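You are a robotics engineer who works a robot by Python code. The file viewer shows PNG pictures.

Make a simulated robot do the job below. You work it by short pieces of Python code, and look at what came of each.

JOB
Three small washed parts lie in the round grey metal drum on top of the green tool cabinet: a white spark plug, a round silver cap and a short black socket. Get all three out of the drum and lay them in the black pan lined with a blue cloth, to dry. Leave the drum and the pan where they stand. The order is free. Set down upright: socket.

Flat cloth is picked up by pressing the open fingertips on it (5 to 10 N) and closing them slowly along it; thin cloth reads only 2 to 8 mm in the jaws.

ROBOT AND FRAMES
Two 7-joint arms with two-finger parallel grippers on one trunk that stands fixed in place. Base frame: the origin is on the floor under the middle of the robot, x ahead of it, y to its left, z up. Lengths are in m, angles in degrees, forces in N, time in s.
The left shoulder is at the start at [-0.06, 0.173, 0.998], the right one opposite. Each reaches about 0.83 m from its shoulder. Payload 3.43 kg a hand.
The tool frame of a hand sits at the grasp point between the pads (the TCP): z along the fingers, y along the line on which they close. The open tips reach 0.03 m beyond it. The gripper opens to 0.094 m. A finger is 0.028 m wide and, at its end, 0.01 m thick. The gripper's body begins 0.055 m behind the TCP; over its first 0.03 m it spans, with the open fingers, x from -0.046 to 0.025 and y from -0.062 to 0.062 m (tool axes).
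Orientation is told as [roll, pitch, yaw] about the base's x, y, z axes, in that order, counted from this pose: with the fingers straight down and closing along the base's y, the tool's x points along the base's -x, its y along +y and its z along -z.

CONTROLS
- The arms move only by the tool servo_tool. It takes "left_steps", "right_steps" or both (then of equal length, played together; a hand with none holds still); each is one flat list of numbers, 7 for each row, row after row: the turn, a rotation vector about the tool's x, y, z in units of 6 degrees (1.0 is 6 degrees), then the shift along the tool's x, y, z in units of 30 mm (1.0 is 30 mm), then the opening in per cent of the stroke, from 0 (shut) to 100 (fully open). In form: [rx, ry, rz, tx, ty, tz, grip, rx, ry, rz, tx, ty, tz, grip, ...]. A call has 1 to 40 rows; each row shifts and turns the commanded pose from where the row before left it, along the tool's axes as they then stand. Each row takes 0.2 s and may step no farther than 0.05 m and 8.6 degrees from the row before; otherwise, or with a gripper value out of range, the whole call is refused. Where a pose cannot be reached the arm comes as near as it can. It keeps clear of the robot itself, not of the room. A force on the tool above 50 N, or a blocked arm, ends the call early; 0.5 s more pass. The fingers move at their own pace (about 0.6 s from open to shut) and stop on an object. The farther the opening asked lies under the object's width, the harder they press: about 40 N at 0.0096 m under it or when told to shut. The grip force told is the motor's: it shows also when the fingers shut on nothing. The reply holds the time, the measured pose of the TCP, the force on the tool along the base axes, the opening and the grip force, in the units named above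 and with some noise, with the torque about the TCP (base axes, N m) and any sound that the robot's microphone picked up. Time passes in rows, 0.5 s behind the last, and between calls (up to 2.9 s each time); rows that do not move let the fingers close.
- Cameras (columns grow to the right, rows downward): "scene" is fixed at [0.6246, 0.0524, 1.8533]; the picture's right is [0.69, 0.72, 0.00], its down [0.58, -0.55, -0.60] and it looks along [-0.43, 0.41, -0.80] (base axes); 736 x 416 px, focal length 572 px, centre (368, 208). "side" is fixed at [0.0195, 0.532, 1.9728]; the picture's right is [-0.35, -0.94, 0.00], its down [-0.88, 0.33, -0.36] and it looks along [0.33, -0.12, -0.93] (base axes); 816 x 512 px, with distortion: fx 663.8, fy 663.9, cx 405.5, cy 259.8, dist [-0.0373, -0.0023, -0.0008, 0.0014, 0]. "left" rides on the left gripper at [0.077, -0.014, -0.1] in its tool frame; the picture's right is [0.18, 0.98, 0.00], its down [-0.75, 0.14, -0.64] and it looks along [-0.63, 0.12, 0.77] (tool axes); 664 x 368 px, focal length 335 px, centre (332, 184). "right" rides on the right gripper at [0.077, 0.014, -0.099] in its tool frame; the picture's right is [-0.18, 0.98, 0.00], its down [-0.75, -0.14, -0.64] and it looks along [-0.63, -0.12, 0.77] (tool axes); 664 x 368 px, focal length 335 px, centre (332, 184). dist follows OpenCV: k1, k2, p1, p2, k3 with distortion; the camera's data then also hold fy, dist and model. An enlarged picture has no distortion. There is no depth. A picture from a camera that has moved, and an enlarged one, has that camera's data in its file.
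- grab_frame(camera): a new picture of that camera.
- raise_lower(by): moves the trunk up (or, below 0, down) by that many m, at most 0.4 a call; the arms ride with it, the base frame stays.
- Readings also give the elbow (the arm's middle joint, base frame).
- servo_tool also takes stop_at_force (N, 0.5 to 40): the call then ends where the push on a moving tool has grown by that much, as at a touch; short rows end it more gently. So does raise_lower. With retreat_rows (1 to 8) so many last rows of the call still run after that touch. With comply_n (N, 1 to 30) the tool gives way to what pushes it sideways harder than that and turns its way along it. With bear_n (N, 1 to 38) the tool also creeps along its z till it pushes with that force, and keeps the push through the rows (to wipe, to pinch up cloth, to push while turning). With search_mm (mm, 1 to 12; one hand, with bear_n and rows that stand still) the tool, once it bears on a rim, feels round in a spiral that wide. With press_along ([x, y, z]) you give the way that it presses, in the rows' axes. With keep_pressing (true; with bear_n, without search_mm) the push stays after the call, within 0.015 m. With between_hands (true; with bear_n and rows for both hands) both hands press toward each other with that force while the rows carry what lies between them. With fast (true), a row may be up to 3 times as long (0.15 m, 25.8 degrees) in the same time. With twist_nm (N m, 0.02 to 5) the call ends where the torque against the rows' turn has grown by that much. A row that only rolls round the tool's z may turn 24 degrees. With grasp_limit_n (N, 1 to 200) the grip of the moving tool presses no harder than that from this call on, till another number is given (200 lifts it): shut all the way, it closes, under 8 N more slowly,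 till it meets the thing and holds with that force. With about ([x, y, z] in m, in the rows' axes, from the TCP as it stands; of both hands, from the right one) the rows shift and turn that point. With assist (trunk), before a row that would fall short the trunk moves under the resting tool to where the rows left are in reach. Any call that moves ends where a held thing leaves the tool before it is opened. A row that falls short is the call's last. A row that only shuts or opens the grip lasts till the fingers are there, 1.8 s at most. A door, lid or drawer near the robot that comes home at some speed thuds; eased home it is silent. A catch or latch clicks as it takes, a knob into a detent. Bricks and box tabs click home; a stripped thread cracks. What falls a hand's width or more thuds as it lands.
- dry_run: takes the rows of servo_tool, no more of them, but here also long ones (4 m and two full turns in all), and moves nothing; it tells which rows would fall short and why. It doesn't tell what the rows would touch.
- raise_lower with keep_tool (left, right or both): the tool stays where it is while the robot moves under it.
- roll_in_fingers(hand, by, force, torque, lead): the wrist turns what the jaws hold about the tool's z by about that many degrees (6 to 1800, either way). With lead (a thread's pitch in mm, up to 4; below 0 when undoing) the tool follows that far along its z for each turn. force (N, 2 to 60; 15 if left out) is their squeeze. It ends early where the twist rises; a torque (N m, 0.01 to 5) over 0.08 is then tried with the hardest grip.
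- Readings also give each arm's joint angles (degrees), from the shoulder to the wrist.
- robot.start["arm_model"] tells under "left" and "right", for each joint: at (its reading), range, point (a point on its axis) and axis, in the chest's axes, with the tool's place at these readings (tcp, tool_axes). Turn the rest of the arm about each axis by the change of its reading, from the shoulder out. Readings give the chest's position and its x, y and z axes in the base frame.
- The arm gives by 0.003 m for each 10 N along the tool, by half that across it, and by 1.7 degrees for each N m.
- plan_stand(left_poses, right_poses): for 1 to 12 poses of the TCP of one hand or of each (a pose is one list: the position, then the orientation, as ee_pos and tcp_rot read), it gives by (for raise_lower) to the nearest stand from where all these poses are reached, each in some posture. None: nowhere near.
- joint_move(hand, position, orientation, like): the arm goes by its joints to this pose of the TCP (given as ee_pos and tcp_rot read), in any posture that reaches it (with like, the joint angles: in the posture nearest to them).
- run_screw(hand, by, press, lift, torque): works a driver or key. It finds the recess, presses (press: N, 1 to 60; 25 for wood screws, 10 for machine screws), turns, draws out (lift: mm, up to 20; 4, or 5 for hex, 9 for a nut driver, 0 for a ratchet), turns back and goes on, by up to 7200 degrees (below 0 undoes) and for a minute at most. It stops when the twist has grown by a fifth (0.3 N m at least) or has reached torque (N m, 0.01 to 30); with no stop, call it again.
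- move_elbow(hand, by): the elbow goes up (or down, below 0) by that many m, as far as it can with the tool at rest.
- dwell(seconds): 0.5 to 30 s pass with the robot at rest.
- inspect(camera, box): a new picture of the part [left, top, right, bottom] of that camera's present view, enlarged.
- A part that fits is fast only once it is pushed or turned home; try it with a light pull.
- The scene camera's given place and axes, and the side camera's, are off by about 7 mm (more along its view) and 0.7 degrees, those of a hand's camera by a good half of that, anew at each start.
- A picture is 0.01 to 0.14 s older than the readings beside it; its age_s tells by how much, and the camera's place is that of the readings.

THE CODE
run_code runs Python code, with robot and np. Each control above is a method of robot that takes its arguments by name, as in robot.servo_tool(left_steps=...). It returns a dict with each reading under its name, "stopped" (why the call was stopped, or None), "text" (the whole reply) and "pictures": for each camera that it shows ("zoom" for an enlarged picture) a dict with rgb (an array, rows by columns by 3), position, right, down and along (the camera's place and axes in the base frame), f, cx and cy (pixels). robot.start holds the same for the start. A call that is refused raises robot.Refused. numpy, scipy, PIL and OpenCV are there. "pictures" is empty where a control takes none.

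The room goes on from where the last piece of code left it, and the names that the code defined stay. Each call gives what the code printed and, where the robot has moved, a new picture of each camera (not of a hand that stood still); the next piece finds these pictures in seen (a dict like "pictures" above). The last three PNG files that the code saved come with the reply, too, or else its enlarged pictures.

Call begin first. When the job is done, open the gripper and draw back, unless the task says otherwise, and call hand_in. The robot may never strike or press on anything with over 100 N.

Request:
begin()

```text
The code runs in /workdir/runs/start0.
clock: 0.0
left_ee_pos: [0.2489, 0.3508, 1.2332]
left_tcp_rot: [-0.1, -0.1, -0.1]
left_contact_force: [-0.3, 0.3, 0.5]
left_moment: [-0.05, 0.01, -0.03]
left_grip_width: 0.0939
left_gripper_force: 0.0
left_joint angles: [22.4, -5.2, 18.8, 62.8, -18.8, 110.9, -13.5]
left_elbow: [-0.008, 0.2765, 1.3004]
right_ee_pos: [0.2927, 0.0493, 1.1858]
right_tcp_rot: [0.0, 0.0, 0.0]
right_contact_force: [0.3, 0.1, 0.2]
right_moment: [0.01, 0.02, 0.02]
right_grip_width: 0.094
right_gripper_force: 0.0
right_joint angles: [-51.3, 25.3, -0.4, 59.6, -19.6, 104.6, 46.0]
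right_elbow: [0.0922, -0.1442, 1.2858]
trunk travel left (down, up): [-0.275, 0.06]
chest position: [-0.089, -0.0004, 1.0027]
chest axes: [[0.9891, 0.0002, -0.1472], [-0.0002, 1.0, 0.0], [0.1472, 0.0, 0.9891]]
at 0 s; pictures: scene, right, left, side
```

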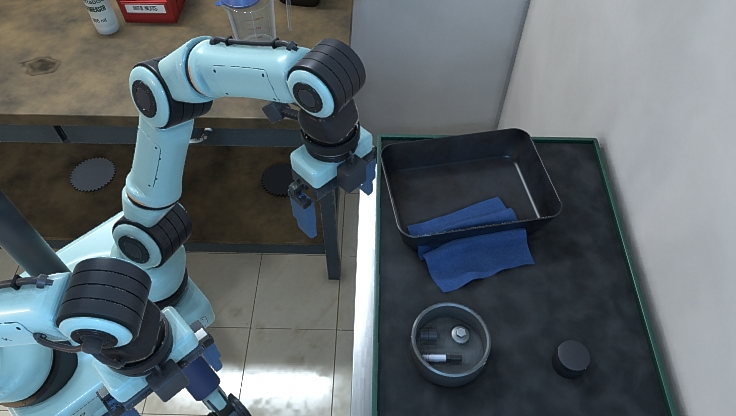

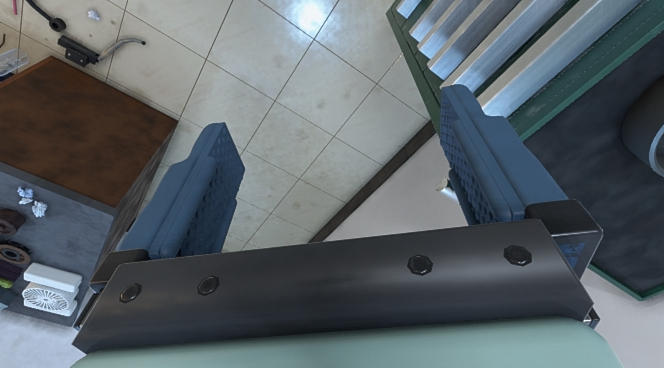

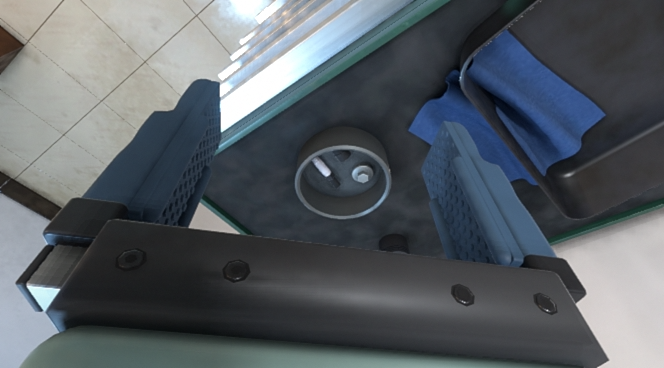

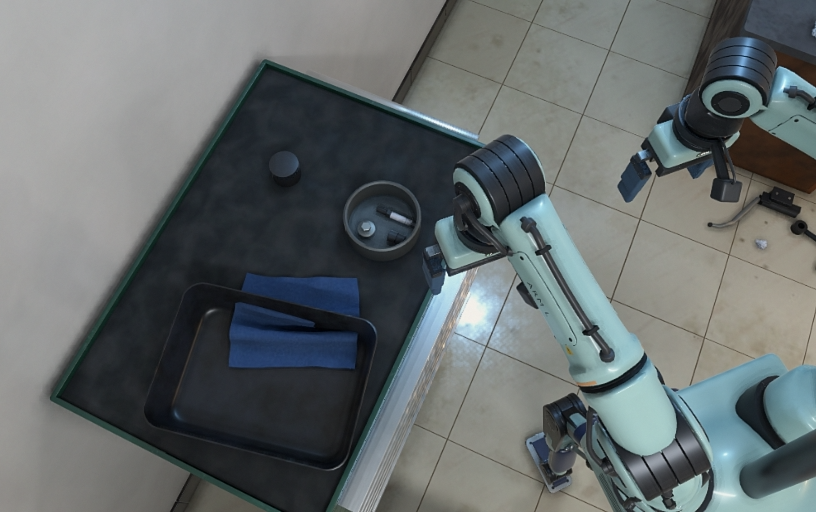

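```python
print(robot.start.keys())
for k,v in robot.start.items():
    if k not in('pictures',): print(k, v)
for c,p in robot.start['pictures'].items():
    print(c,{k:v for k,v in p.items() if k!='rgb'})
r=robot.inspect(camera='scene',box=[390,280,520,400]);
r=robot.inspect(camera='side',box=[330,170,440,270]);
r=robot.inspect(camera='side',box=[130,250,400,490]);
```

```text
dict_keys(['stopped', 'text', 'clock', 'left_ee_pos', 'left_tcp_rot', 'left_contact_force', 'left_moment', 'left_grip_width', 'left_gripper_force', 'left_joint angles', 'left_elbow', 'right_ee_pos', 'right_tcp_rot', 'right_contact_force', 'right_moment', 'right_grip_width', 'right_gripper_force', 'right_joint angles', 'right_elbow', 'trunk travel left (down, up)', 'chest position', 'chest axes', 'pictures', 'arm_model'])
stopped None
text clock: 0.0
left_ee_pos: [0.2489, 0.3508, 1.2332]
left_tcp_rot: [-0.1, -0.1, -0.1]
left_contact_force: [-0.3, 0.3, 0.5]
left_moment: [-0.05, 0.01, -0.03]
left_grip_width: 0.0939
left_gripper_force: 0.0
left_joint angles: [22.4, -5.2, 18.8, 62.8, -18.8, 110.9, -13.5]
left_elbow: [-0.008, 0.2765, 1.3004]
right_ee_pos: [0.2927, 0.0493, 1.1858]
right_tcp_rot: [0.0, 0.0, 0.0]
right_contact_force: [0.3, 0.1, 0.2]
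right_moment: [0.01, 0.02, 0.02]
right_grip_width: 0.094
right_gripper_force: 0.0
right_joint angles: [-51.3, 25.3, -0.4, 59.6, -19.6, 104.6, 46.0]
right_elbow: [0.0922, -0.1442, 1.2858]
trunk travel left (down, up): [-0.275, 0.06]
chest position: [-0.089, -0.0004, 1.0027]
chest axes: [[0.9891, 0.0002, -0.1472], [-0.0002, 1.0, 0.0], [0.1472, 0.0, 0.9891]]
clock 0.0
left_ee_pos [0.2489, 0.3508, 1.2332]
left_tcp_rot [-0.1, -0.1, -0.1]
left_contact_force [-0.3, 0.3, 0.5]
left_moment [-0.05, 0.01, -0.03]
left_grip_width 0.0939
left_gripper_force 0.0
left_joint angles [22.4, -5.2, 18.8, 62.8, -18.8, 110.9, -13.5]
left_elbow [-0.008, 0.2765, 1.3004]
right_ee_pos [0.2927, 0.0493, 1.1858]
right_tcp_rot [0.0, 0.0, 0.0]
right_contact_force [0.3, 0.1, 0.2]
right_moment [0.01, 0.02, 0.02]
right_grip_width 0.094
right_gripper_force 0.0
right_joint angles [-51.3, 25.3, -0.4, 59.6, -19.6, 104.6, 46.0]
right_elbow [0.0922, -0.1442, 1.2858]
trunk travel left (down, up) [-0.275, 0.06]
chest position [-0.089, -0.0004, 1.0027]
chest axes [[0.9891, 0.0002, -0.1472], [-0.0002, 1.0, 0.0], [0.1472, 0.0, 0.9891]]
arm_model {'left': {'at': [22.4, -5.22, 18.81, 62.83, -18.83, 110.87, -13.51], 'range': [[-129.0, 129.0], [-84.0, 118.0], [-147.0, 147.0], [2.0, 147.0], [-164.0, 164.0], [-115.0, 115.0], [-172.0, 172.0]], 'point': [[0.03, 0.1192, -0.1485], [0.03, 0.1734, 0.0], [0.0219, 0.2033, 0.0916], [0.0382, 0.2761, 0.3076], [0.1, 0.3053, 0.3828], [0.2713, 0.3495, 0.4811], [0.2816, 0.3495, 0.4119]], 'axis': [[0.0, 0.3429, 0.9394], [-0.3811, 0.8685, -0.317], [0.084, -0.3089, -0.9474], [-0.0639, 0.9471, -0.3145], [-0.8463, -0.2185, -0.4859], [-0.2312, 0.9723, -0.0345], [-0.147, 0.0001, 0.9892]], 'slides': [False, False, False, False, False, False, False], 'tcp': [0.3014, 0.3495, 0.2783], 'tool_axes': [[-0.9892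, -0.0002, -0.147], [-0.0002, 1.0, -0.0001], [0.147, -0.0001, -0.9892]]}, 'right': {'at': [-51.3, 25.32, -0.45, 59.61, -19.63, 104.55, 46.01], 'range': [[-129.0, 129.0], [-84.0, 118.0], [-147.0, 147.0], [2.0, 147.0], [-164.0, 164.0], [-115.0, 115.0], [-172.0, 172.0]], 'point': [[0.03, -0.1192, -0.1485], [0.03, -0.1734, 0.0], [0.0559, -0.1731, 0.0932], [0.1365, -0.1437, 0.3049], [0.1942, -0.0918, 0.3705], [0.3213, 0.0491, 0.4409], [0.3317, 0.0491, 0.3717]], 'axis': [[0.0, 0.3429, -0.9394], [-0.7804, 0.5873, 0.2144], [0.2674, 0.0036, 0.9636], [-0.776, 0.5937, 0.2131], [0.6281, 0.696, 0.348], [-0.7113, 0.6949, -0.1059], [0.1476, 0.0003, -0.9891]], 'slides': [False, False, False, False, False, False, False], 'tcp': [0.3516, 0.0491, 0.2381], 'tool_axes': [[-0.9891, 0.0004, -0.1476], [0.0004, 1.0, 0.0004], [0.1476, 0.0003, -0.9891]]}}
scene {'position': array([0.6246, 0.0524, 1.8533]), 'right': array([0.6925, 0.7214, 0.    ]), 'down': array([ 0.5778, -0.5547, -0.5987]), 'along': array([-0.4319,  0.4146, -0.801 ]), 'f': 571.5, 'cx': 368.0, 'cy': 208.0, 'age_s': 0.096}
right {'position': array([0.2159, 0.0633, 1.284 ]), 'right': array([ 1.849e-01,  9.828e-01, -7.000e-04]), 'down': array([ 0.754 , -0.1414,  0.6415]), 'along': array([ 0.6304, -0.1192, -0.7672]), 'f': 335.1, 'cx': 332.0, 'cy': 184.0, 'age_s': 0.073}
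left {'position': array([0.1729, 0.3363, 1.3315]), 'right': array([-1.850e-01,  9.827e-01, -6.000e-04]), 'down': array([0.7535, 0.1422, 0.6419]), 'along': array([ 0.6308,  0.1183, -0.7668]), 'f': 335.1, 'cx': 332.0, 'cy': 184.0, 'age_s': 0.095}
side {'position': array([0.0195, 0.532 , 1.9728]), 'right': array([-0.3507, -0.9365,  0.    ]), 'down': array([-0.875 ,  0.3277, -0.3563]), 'along': array([ 0.3337, -0.125 , -0.9344]), 'f': 663.8, 'cx': 405.5, 'cy': 259.8, 'fy': 663.9, 'dist': array([-0.0373, -0.0023, -0.0008,  0.0014,  0.    ]), 'model': 'radial', 'age_s': 0.072}
at 0 s; pictures: 002_zoom.png, 003_zoom.png, 004_zoom.png
```

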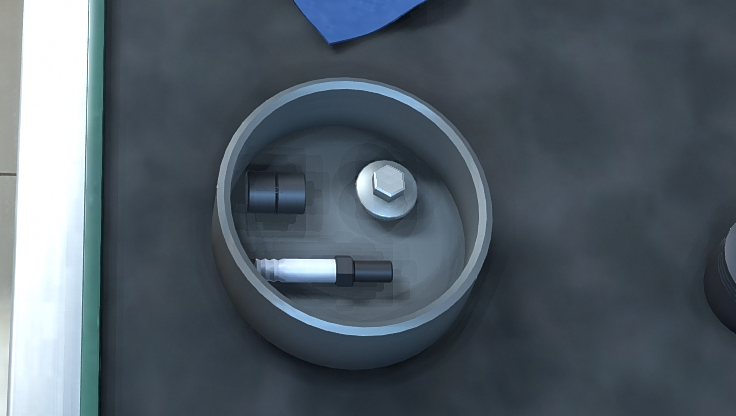

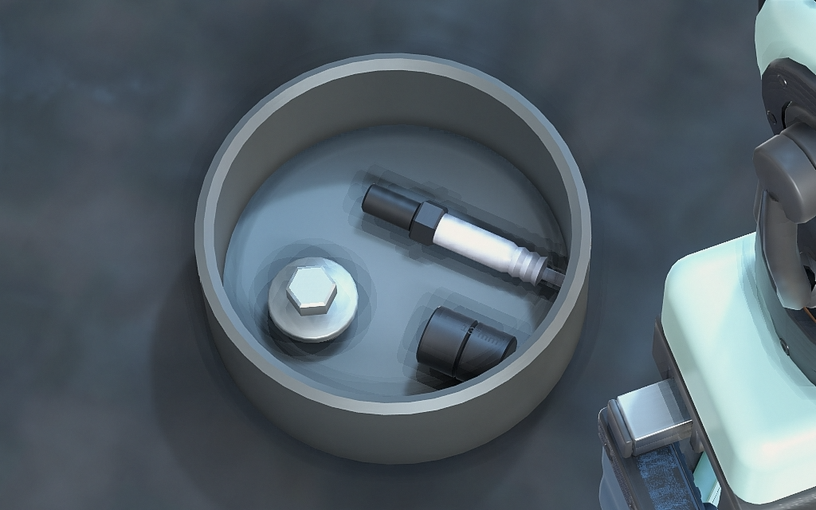

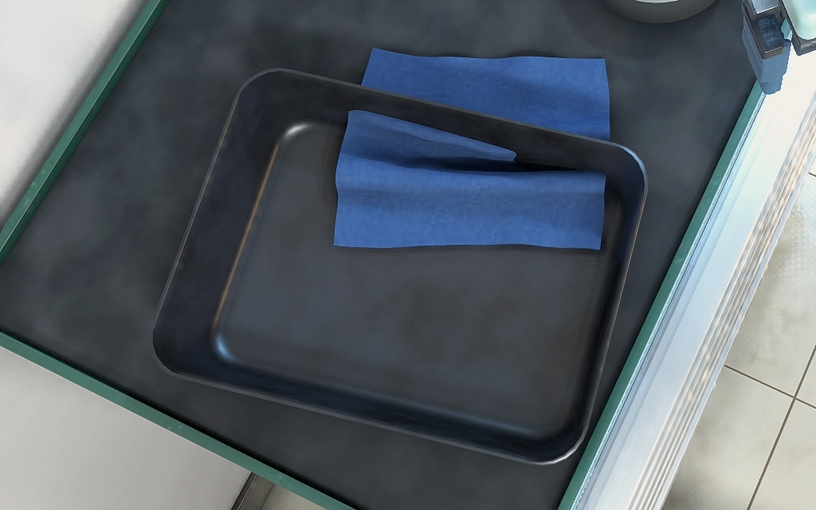

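```python
import cv2
from PIL import Image
from scipy.spatial.transform import Rotation as Rot
def ray(p,u,v):
    if 'dist' in p and p.get('dist') is not None:
        K=np.array([[p['f'],0,p['cx']],[0,p.get('fy',p['f']),p['cy']],[0,0,1]])
        x,y=cv2.undistortPoints(np.array([[[u,v]]],float),K,np.array(p['dist']))[0,0]
    else:
        x=(u-p['cx'])/p['f'];y=(v-p['cy'])/p['f']
    d=np.array(p['right'])*x+np.array(p['down'])*y+np.array(p['along'])
    return np.array(p['position']),d/np.linalg.norm(d)
def tri(*obs):
    A=np.zeros((3,3));b=np.zeros(3);rs=[]
    for p,u,v in obs:
        o,d=ray(p,u,v);M=np.eye(3)-np.outer(d,d);A+=M;b+=M@o;rs.append((o,M))
    X=np.linalg.solve(A,b)
    return X.round(4),[round(float(np.linalg.norm(M@(X-o))),4) for o,M in rs]
def onz(p,u,v,z):
    o,d=ray(p,u,v);return (o+d*(z-o[2])/d[2]).round(4)
def proj(p,X):
    q=np.array(X)-p['position'];z=q@p['along']
    return np.array([p['cx']+p['f']*(q@p['right'])/z,p['cy']+p['f']*(q@p['down'])/z])
S=robot.start['pictures']
zs=robot.inspect(camera='scene',box=[390,280,520,400])['pictures']['zoom']
zd=robot.inspect(camera='side',box=[330,170,440,270])['pictures']['zoom']
zl=robot.inspect(camera='left',box=[280,115,410,230])['pictures']['zoom']
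print({k:v for k,v in zs.items() if k!='rgb'})
print('cap top',tri((zs,389,180),(zd,312,286)))
print('plug tip',tri((zs,393,271),(zd,367,197)))
print('rim ctr',tri((zs,354,206),(zd,393,234)))
print('cab corner', tri((S['scene'],597,139),(S['side'],52,399)))
print('knob', tri((S['scene'],573,355),(S['side'],284,165)))
print('cloth corner', tri((S['scene'],534,263),(S['side'],246,274)), tri((S['scene'],444,292),(S['side'],358,279)))
print('cloth corner in', tri((S['scene'],498,197),(S['side'],230,367)), tri((S['scene'],408,226),(S['side'],355,368)))
```

```text
{'position': array([0.6246, 0.0524, 1.8533]), 'right': array([0.6925, 0.7214, 0.    ]), 'down': array([ 0.5778, -0.5547, -0.5987]), 'along': array([-0.4319,  0.4146, -0.801 ]), 'f': 1981.1, 'cx': 66.4, 'cy': -249.6, 'age_s': 0.096}
cap top (array([0.4461, 0.4374, 0.9883]), [0.0028, 0.0028])
plug tip (array([0.4746, 0.4093, 0.9771]), [0.0028, 0.0028])
rim ctr (array([0.4469, 0.4091, 1.0046]), [0.003, 0.003])
cab corner (array([0.3536, 0.9793, 0.975 ]), [0.0017, 0.0017])
knob (array([0.5949, 0.5302, 0.9977]), [0.0026, 0.0026])
cloth corner (array([0.4448, 0.6454, 0.9649]), [0.0026, 0.0026]) (array([0.3723, 0.4795, 0.9706]), [0.0014, 0.0014])
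cloth corner in (array([0.3064, 0.7102, 0.9727]), [0.0004, 0.0004]) (array([0.2362, 0.5307, 0.9795]), [0.0015, 0.0015])
at 0 s; pictures: 005_zoom.png, 006_zoom.png, 007_zoom.png
```

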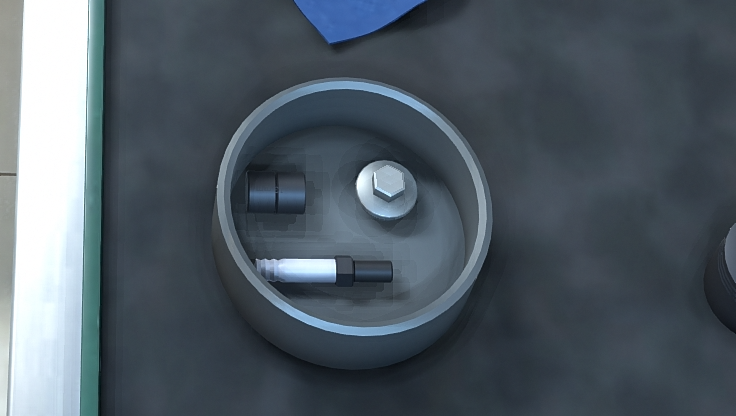

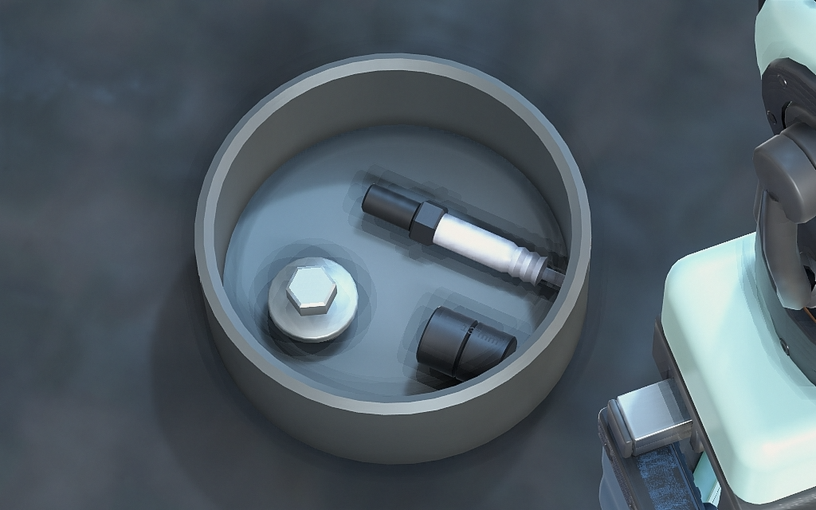

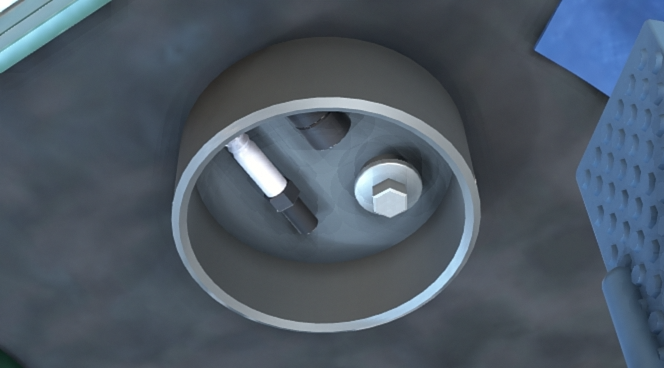

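```python
R0=np.diag([-1.,1,-1])
def RM(rpy): return Rot.from_euler('xyz',rpy,degrees=True).as_matrix()@R0
def RPY(R): return Rot.from_matrix(R@R0.T).as_euler('xyz',degrees=True)
st={'last':robot.start,'grip':{'left':100,'right':100}}
def upd(r):
    if 'left_ee_pos' in r: st['last']=r
    return r
def pose(h='left'):
    r=st['last'];return np.array(r[h+'_ee_pos']),RM(r[h+'_tcp_rot'])
def rows_to(p0,Ra,p1,Rb,g,step=0.03,ang=6,n=None):
    rv=Rot.from_matrix(Ra.T@Rb).as_rotvec()
    if n is None: n=max(1,int(np.ceil(max(np.linalg.norm(p1-p0)/step,np.degrees(np.linalg.norm(rv))/ang))))
    rows=[];R=Ra.copy();dR=Rot.from_rotvec(rv/n).as_matrix()
    for i in range(n):
        t=R.T@((p1-p0)/n)
        rows+= list(np.degrees(rv/n)/6)+list(t/0.03)+[g]
        R=R@dR
    return [float(x) for x in rows]
def show(r,h='left'):
    print('stopped',r.get('stopped'),'| pos',r[h+'_ee_pos'],'rot',r[h+'_tcp_rot'],'F',r[h+'_contact_force'],'M',r[h+'_moment'],'w',r[h+'_grip_width'],'gf',r[h+'_gripper_force'],'q',r[h+'_joint angles'])
    for l in r['text'].split('\n'):
        if not any(l.startswith(k) for k in('left_','right_','clock','trunk','chest')): print('   >',l)
def go(p=None,R=None,g=None,h='left',step=0.03,ang=6,n=None,hold=0,dry=False,**kw):
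    p0,Ra=pose(h)
    p1=p0 if p is None else np.array(p,float)
    Rb=Ra if R is None else (RM(R) if np.shape(R)==(3,) else np.array(R))
    if g is None: g=st['grip'][h]
    rows=rows_to(p0,Ra,p1,Rb,g,step,ang,n)+[0,0,0,0,0,0,g]*hold
    if dry:
        r=robot.dry_run(**{h+'_steps':rows});print(r['text']);return r
    st['grip'][h]=g
    r=upd(robot.servo_tool(**{h+'_steps':rows},**kw));show(r,h);return r
def save(p,name,scale=1):
    im=Image.fromarray(np.asarray(p['rgb']).astype(np.uint8))
    if scale!=1: im=im.resize((int(im.width*scale),int(im.height*scale)),Image.LANCZOS)
    im.save(name)
go([0.40,0.40,1.16],[0,25,0],dry=True)
for z in (0.96,1.005):
    print(z,[onz(zd,u,v,z) for u,v in [(196,240),(591,230),(393,54),(393,414)]])
```

```text
left hand would fall short: row 2, 3, 4, 5, 6 (row 2: joint 6 at its end (1 is at the shoulder); short by 0.01 m and 2.0 degrees; no clear posture reaches the last pose from here; with assist the robot looks for a place from which the rows are in reach)
0.96 [array([0.4894, 0.4671, 0.96  ]), array([0.4473, 0.3443, 0.96  ]), array([0.5312, 0.3833, 0.96  ]), array([0.4089, 0.4273, 0.96  ])]
1.005 [array([0.4686, 0.47  , 1.005 ]), array([0.4283, 0.3526, 1.005 ]), array([0.5085, 0.3899, 1.005 ]), array([0.3916, 0.432 , 1.005 ])]
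at 0 s; pictures: scene, side
```

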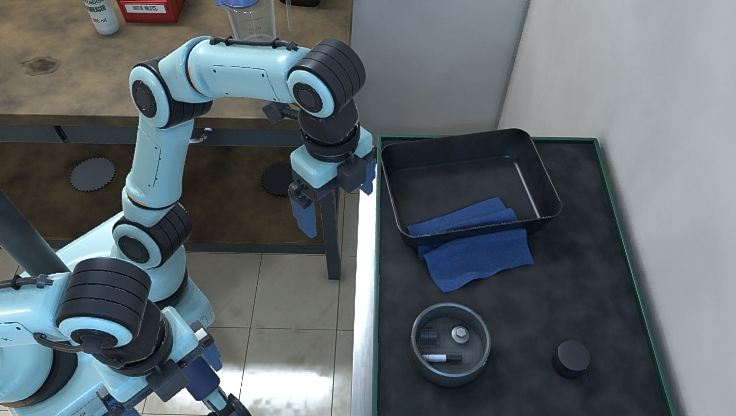

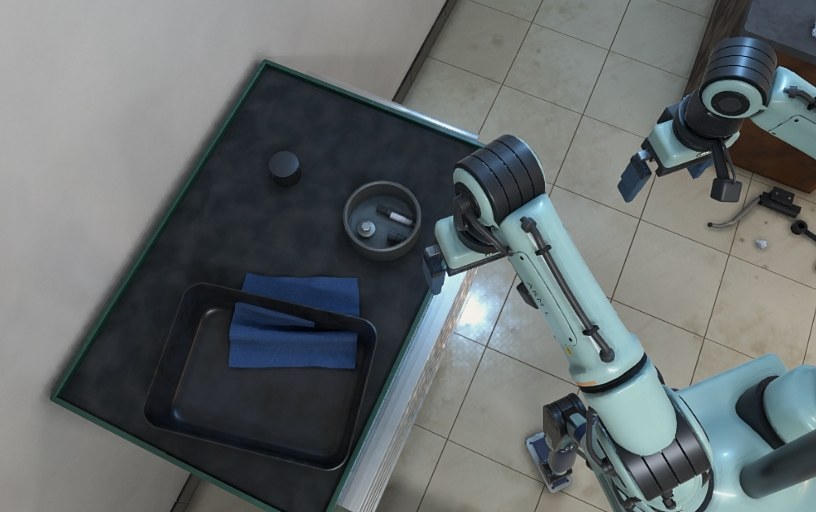

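```python
for p,R in [([0.40,0.40,1.12],[0,0,0]),([0.44,0.40,1.10],[0,0,45]),([0.447,0.41,0.995],[0,0,45]),([0.447,0.41,0.995],[0,0,-45]),([0.28,0.66,1.0],[0,0,45]),([0.447,0.41,1.10],[0,15,45])]:
    print(p,R);go(p,R,dry=True)
print(robot.plan_stand(left_poses=[[0.447,0.41,0.995,0,0,45],[0.447,0.41,1.12,0,0,45],[0.28,0.66,1.0,0,0,45],[0.28,0.66,1.12,0,0,45]])['text'])
```

```text
[0.4, 0.4, 1.12] [0, 0, 0]
every row is in reach
[0.44, 0.4, 1.1] [0, 0, 45]
left hand would fall short: row 8 (row 8: joint 6 at its end (1 is at the shoulder); short by 0.008 m and 1.0 degrees; the last pose is in reach with the trunk moved by 0.05 m; with assist the robot looks for a place from which the rows are in reach)
[0.447, 0.41, 0.995] [0, 0, 45]
every row is in reach
[0.447, 0.41, 0.995] [0, 0, -45]
every row is in reach
[0.28, 0.66, 1.0] [0, 0, 45]
left hand would fall short: row 13 (row 13: the arm is stretched; short by 0.008 m and 1.0 degrees; the last pose is in reach with the trunk moved by 0.05 m; with assist the robot looks for a place from which the rows are in reach)
[0.447, 0.41, 1.1] [0, 15, 45]
left hand would fall short: row 5, 6, 7, 8, 9 (row 5: joint 6 at its end (1 is at the shoulder); short by 0.01 m and 2.0 degrees; no clear posture reaches the last pose from here; with assist the robot looks for a place from which the rows are in reach)
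by: None
at 0 s; pictures: scene, side
```

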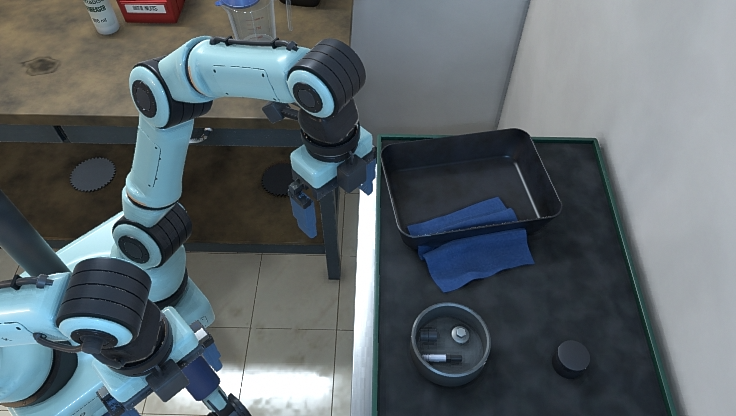

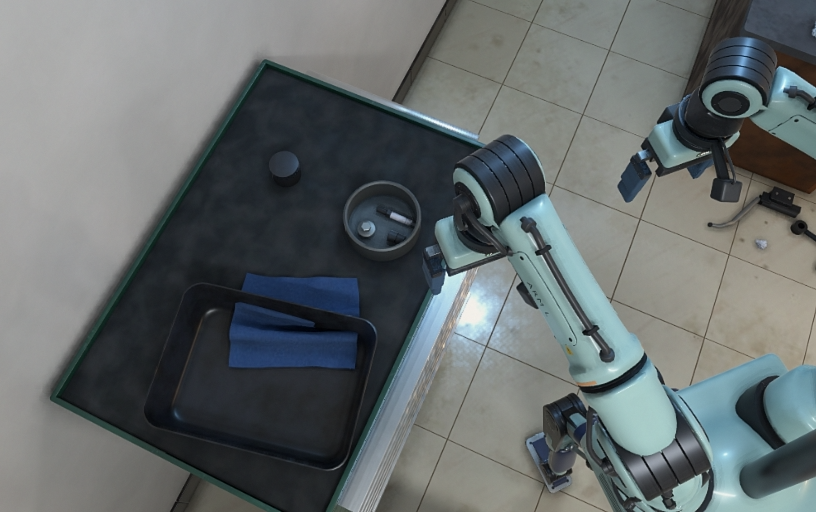

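```python
r=upd(robot.raise_lower(by=0.055));print(r['text'])
for p,R in [([0.40,0.40,1.12],[0,0,0]),([0.44,0.40,1.10],[0,0,45]),([0.447,0.41,0.995],[0,0,45]),([0.28,0.66,1.0],[0,0,45]),([0.28,0.66,1.1],[0,0,45])]:
    print(p,R);go(p,R,dry=True)
```

```text
clock: 1.4
left_ee_pos: [0.2458, 0.3493, 1.287]
left_tcp_rot: [-0.1, -0.1, 0.0]
left_contact_force: [-0.8, 0.6, 1.2]
left_moment: [0.01, -0.04, 0.01]
left_grip_width: 0.0939
left_gripper_force: 0.1
left_joint angles: [13.7, -8.3, 9.0, 71.5, -19.4, 109.2, -13.0]
left_elbow: [-0.0122, 0.2751, 1.3623]
right_ee_pos: [0.2901, 0.0496, 1.241]
right_tcp_rot: [0.2, -0.2, -0.1]
right_contact_force: [-1.0, 0.6, -0.2]
right_moment: [0.02, -0.01, -0.02]
right_grip_width: 0.094
right_gripper_force: 0.0
right_joint angles: [-49.0, 21.9, 2.5, 69.8, -17.2, 100.7, 49.4]
right_elbow: [0.098, -0.1612, 1.3549]
trunk travel left (down, up): [-0.33, 0.005]
chest position: [-0.0592, 0.0003, 1.0586]
chest axes: [[0.997, 0.0, -0.077], [0.0, 1.0, -0.0001], [0.077, 0.0001, 0.997]]
[0.4, 0.4, 1.12] [0, 0, 0]
every row is in reach
[0.44, 0.4, 1.1] [0, 0, 45]
every row is in reach
[0.447, 0.41, 0.995] [0, 0, 45]
every row is in reach
[0.28, 0.66, 1.0] [0, 0, 45]
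every row is in reach
[0.28, 0.66, 1.1] [0, 0, 45]
left hand would fall short: row 13 (row 13: the arm is stretched; short by 0.006 m and 1.0 degrees; no clear posture reaches the last pose from here; it does with the tool turned by [11.0, -11.0, 0.0] degrees about the base axes; with assist the robot looks for a place from which the rows are in reach)
at 1 s; pictures: scene, right, left, side
```

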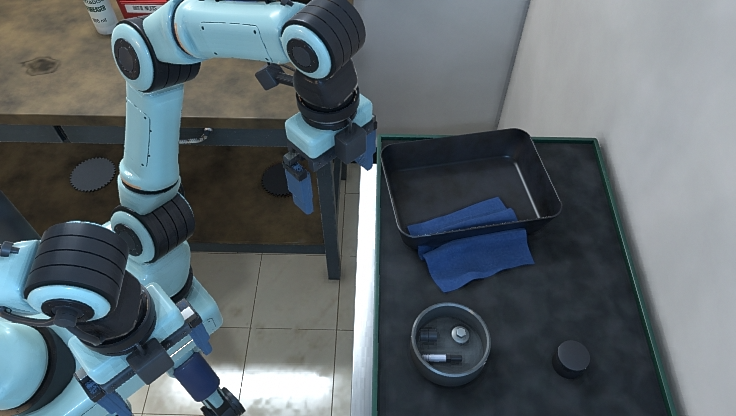

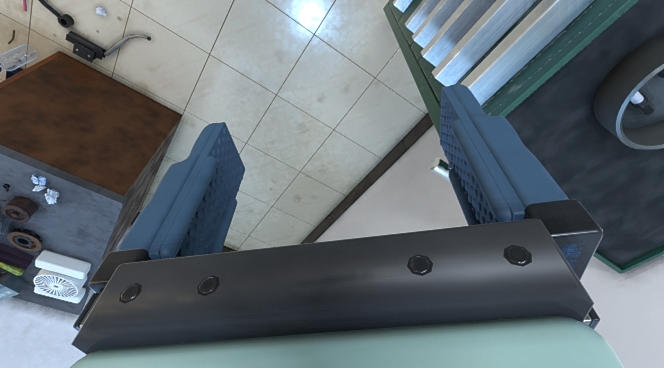

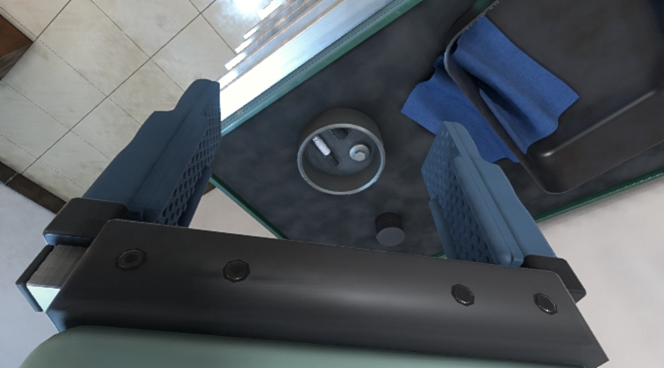

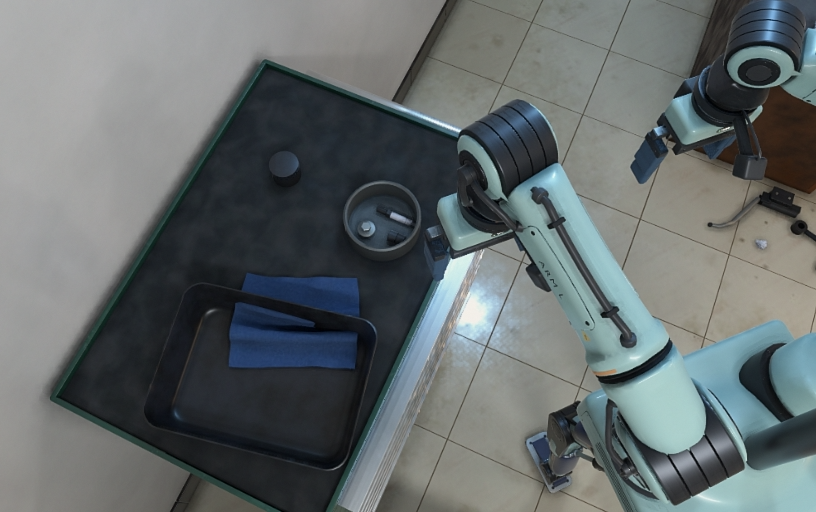

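```python
V={}
r=go([0.43,0.40,1.12],[0,0,45],hold=2)
V['a']=robot.grab_frame(camera='left')['pictures']['left'];save(V['a'],'a.png',2)
```

```text
stopped None | pos [0.4315, 0.4, 1.1198] rot [0.3, 0.1, 44.9] F [-1.0, 0.4, 0.1] M [-0.01, 0.0, 0.0] w 0.0939 gf 0.0 q [15.8, 23.6, 3.1, 57.3, -19.8, 90.1, 29.5]
   > left joints allow a turn about the tool's z of: [210.0, -150.0]
at 4 s; pictures: scene, left, side, a.png
```

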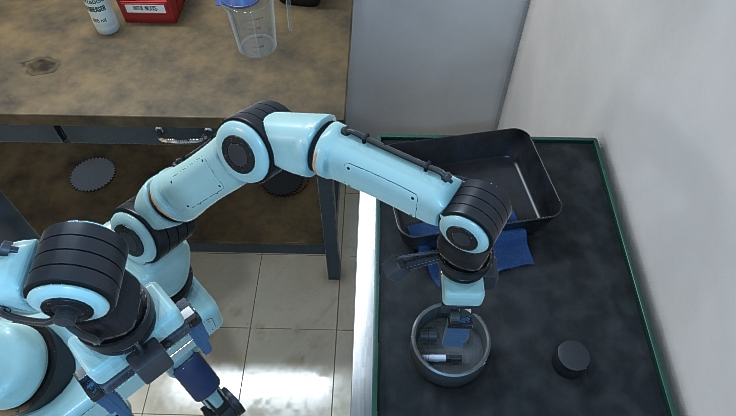

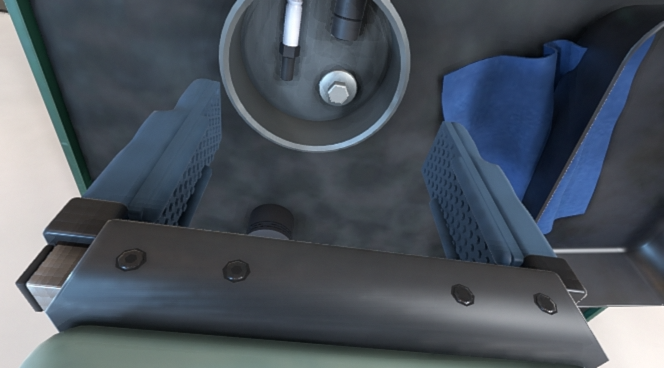

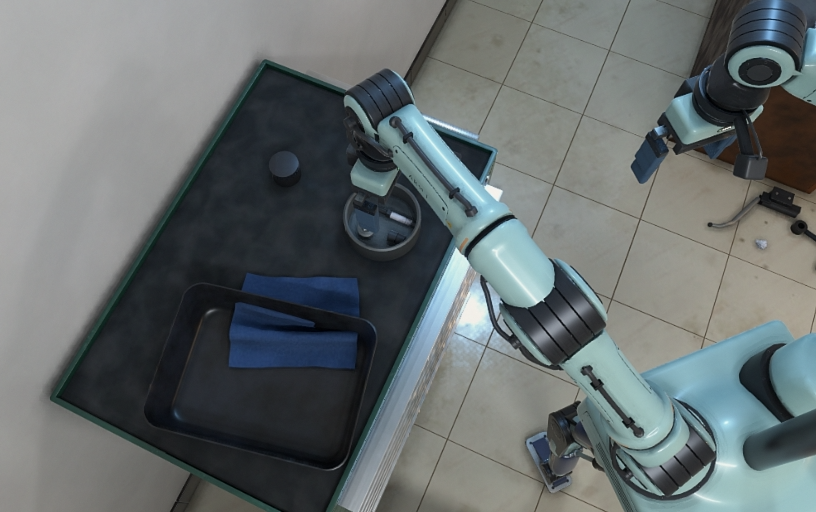

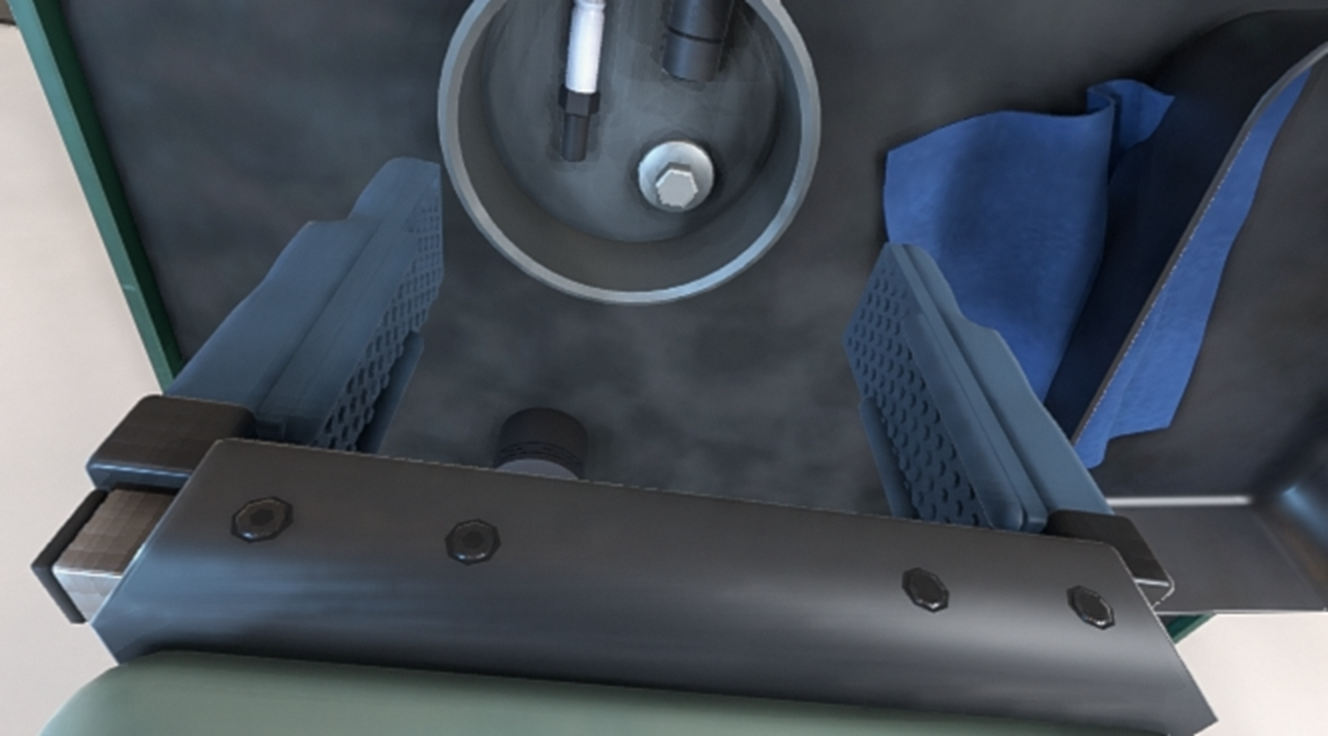

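```python
r=go([0.385,0.365,1.09],[0,0,45],hold=2)
V['b']=robot.grab_frame(camera='left')['pictures']['left']
V['bz']=robot.inspect(camera='left',box=[180,20,480,230])['pictures']['zoom'];save(V['bz'],'bz.png',2)
r=go([0.43,0.44,1.09],[0,0,-45],hold=2)
V['c']=robot.grab_frame(camera='left')['pictures']['left']
V['cz']=robot.inspect(camera='left',box=[180,0,480,210])['pictures']['zoom'];save(V['cz'],'cz.png',2)
```

```text
stopped None | pos [0.385, 0.3642, 1.0908] rot [-0.3, 0.1, 44.9] F [-0.4, 0.6, -0.1] M [-0.03, 0.02, 0.01] w 0.0939 gf 0.0 q [15.2, 11.8, 3.2, 82.7, -19.5, 77.2, 34.9]
   > left joints allow a turn about the tool's z of: [210.0, -140.0]
stopped None | pos [0.4316, 0.4414, 1.0903] rot [0.3, -0.1, -44.8] F [0.3, -0.3, -0.2] M [0.02, 0.03, 0.02] w 0.0939 gf 0.1 q [26.6, 26.3, 12.0, 56.4, -23.2, 87.2, -62.9]
   > left joints allow a turn about the tool's z of: [110.0, -250.0]
at 8 s; pictures: scene, left, side, bz.png, cz.png
```

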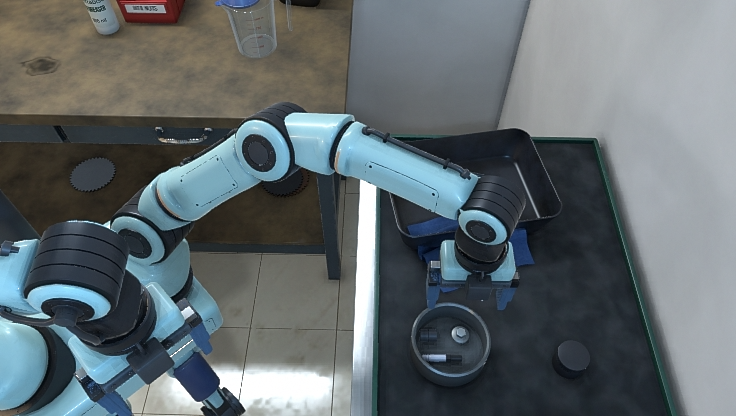

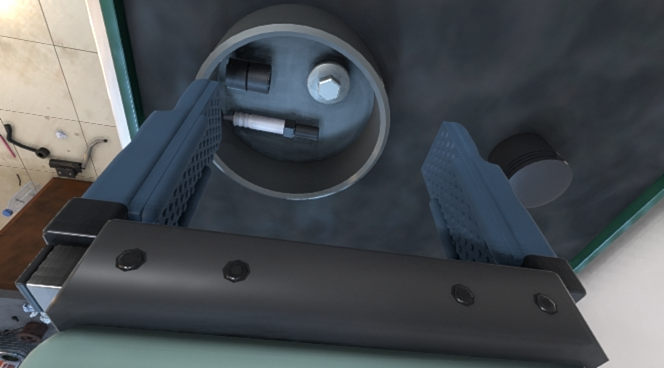

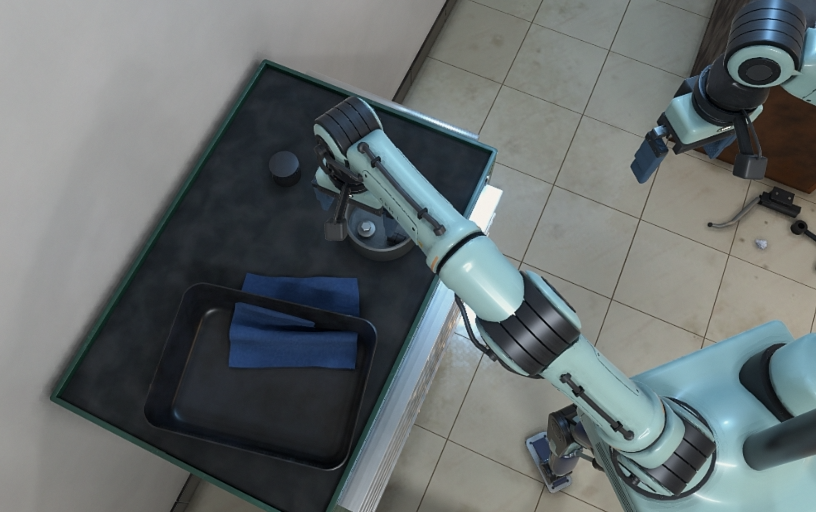

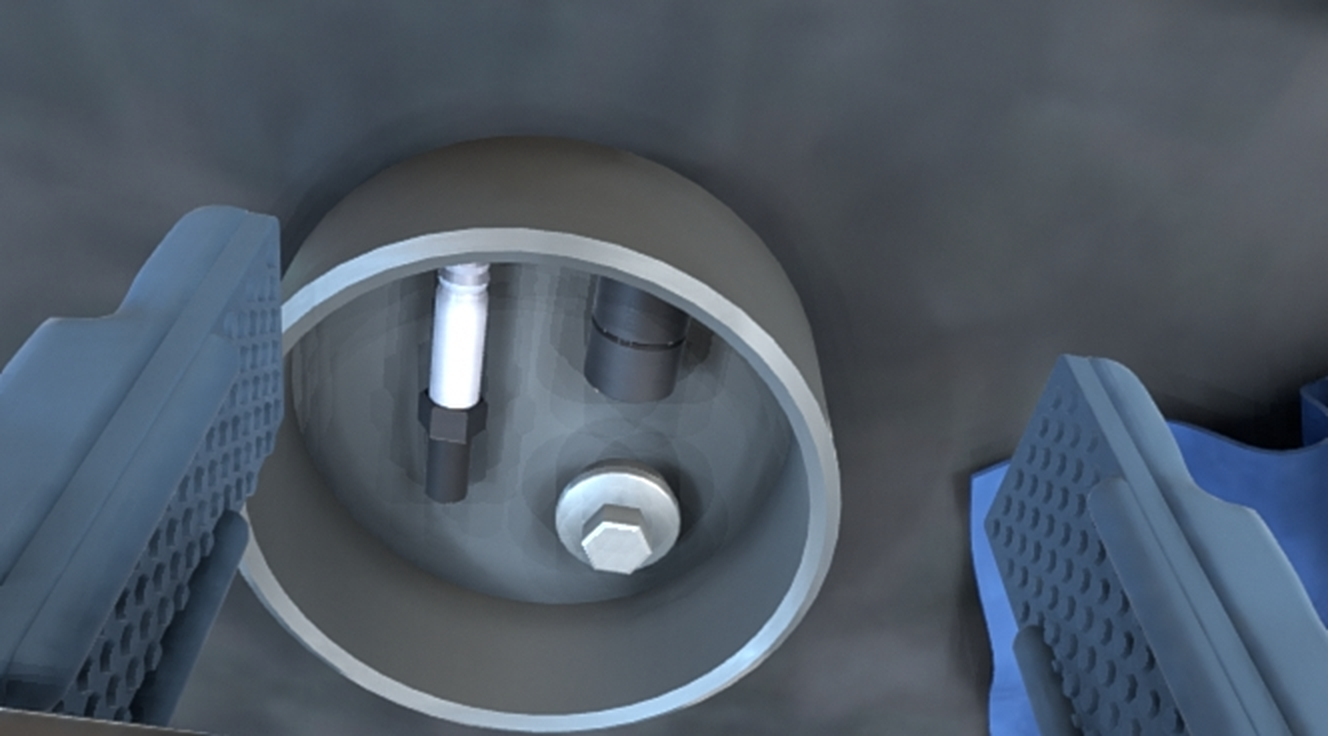

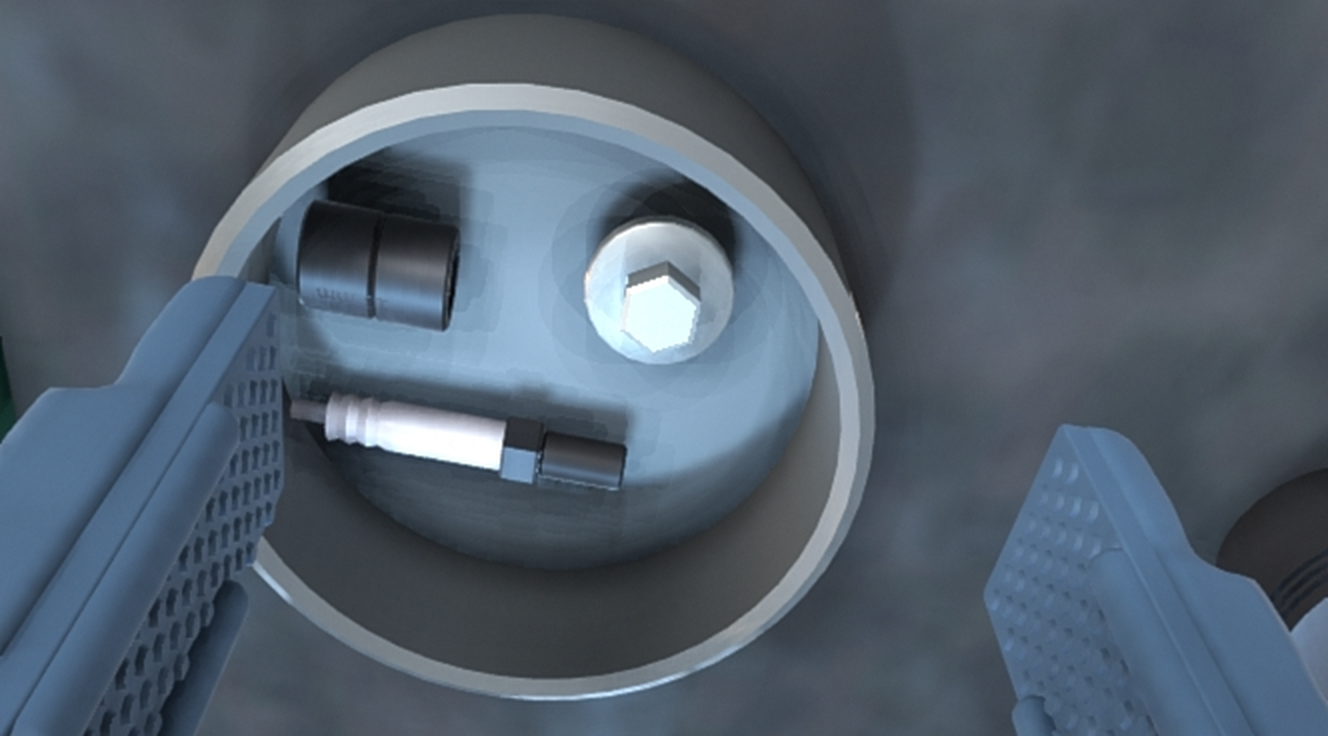

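```python
r=go([0.46,0.385,1.09],[0,0,135],hold=2)
V['d']=robot.grab_frame(camera='left')['pictures']['left']
V['dz']=robot.inspect(camera='left',box=[180,0,480,210])['pictures']['zoom'];save(V['dz'],'dz.png',2)
go([0.455,0.415,1.09],[0,0,200],dry=True)
print('cap top',tri((V['bz'],616/2,546/2),(V['cz'],660/2,314/2),(V['a'],677/2,187/2)))
```

```text
stopped None | pos [0.4615, 0.3853, 1.091] rot [0.2, -0.3, 134.9] F [0.5, -0.4, 0.2] M [0.03, -0.01, 0.05] w 0.0939 gf 0.0 q [2.7, 29.5, -18.3, 55.2, -8.8, 86.4, 116.0]
   > left joints allow a turn about the tool's z of: [300.0, -60.0]
every row is in reach
cap top (array([0.4459, 0.4309, 0.9792]), [0.0016, 0.0015, 0.0007])
at 15 s; pictures: scene, left, side, dz.png
```

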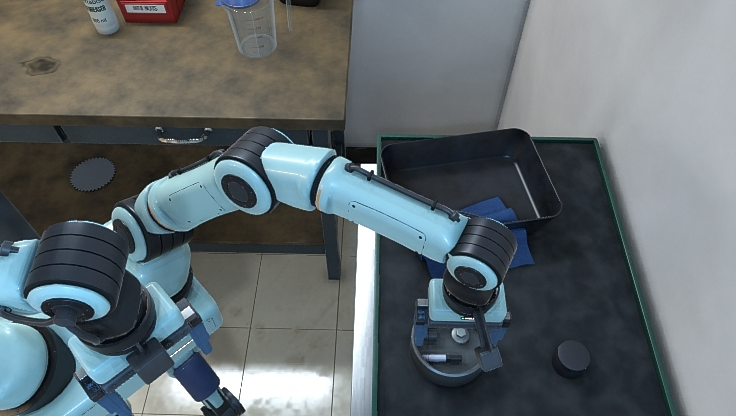

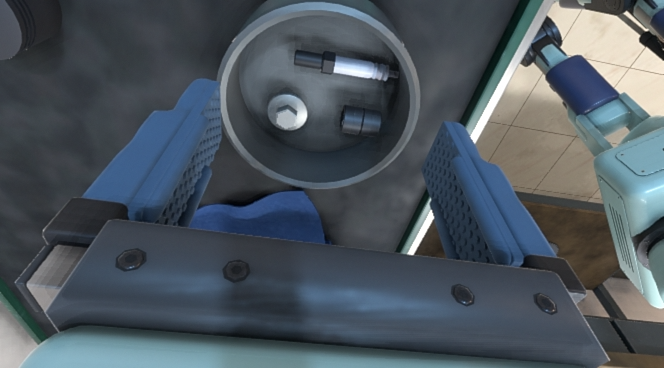

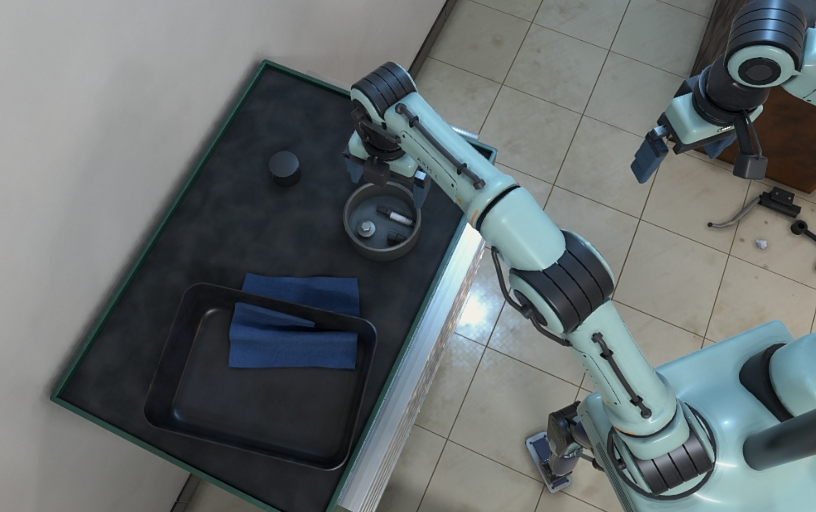

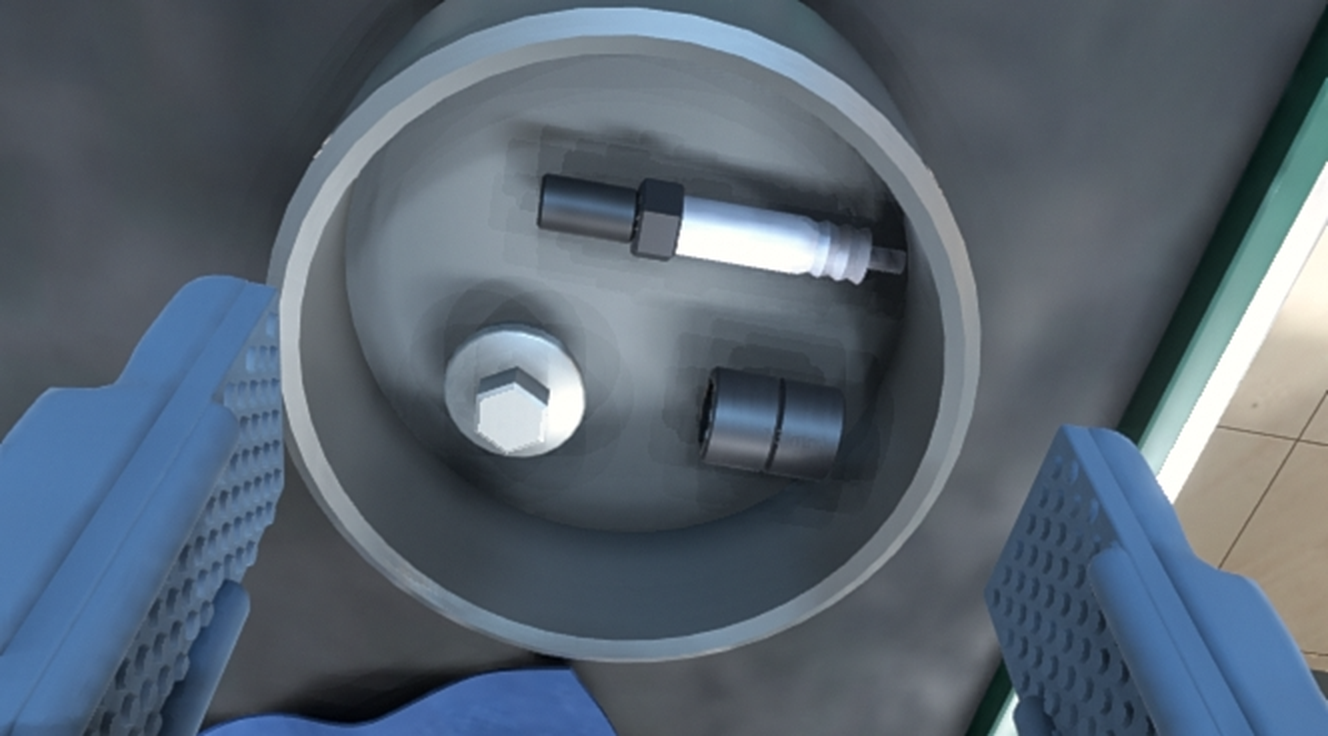

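```python
r=go([0.46,0.425,1.08],[0,0,215],hold=2)
V['e']=robot.grab_frame(camera='left')['pictures']['left']
V['ez']=robot.inspect(camera='left',box=[180,0,480,210])['pictures']['zoom'];save(V['ez'],'ez.png',2)
u,v=proj(V['e'],[0.422,0.405,0.974]);print(u,v)
V['ezz']=robot.inspect(camera='left',box=[u-55,v-35,u+55,v+35])['pictures']['zoom'];save(V['ezz'],'ezz.png',2)
```

```text
stopped None | pos [0.4579, 0.4241, 1.079] rot [0.1, 0.0, -145.0] F [0.1, -0.4, -0.3] M [0.01, -0.04, 0.03] w 0.0939 gf 0.1 q [-11.3, 44.0, -72.3, 51.2, 31.5, 90.2, 172.9]
   > left joints allow a turn about the tool's z of: [360.0, 0.0]
311.9905318382686 125.41711682994452
at 18 s; pictures: scene, left, side, ez.png, ezz.png
```

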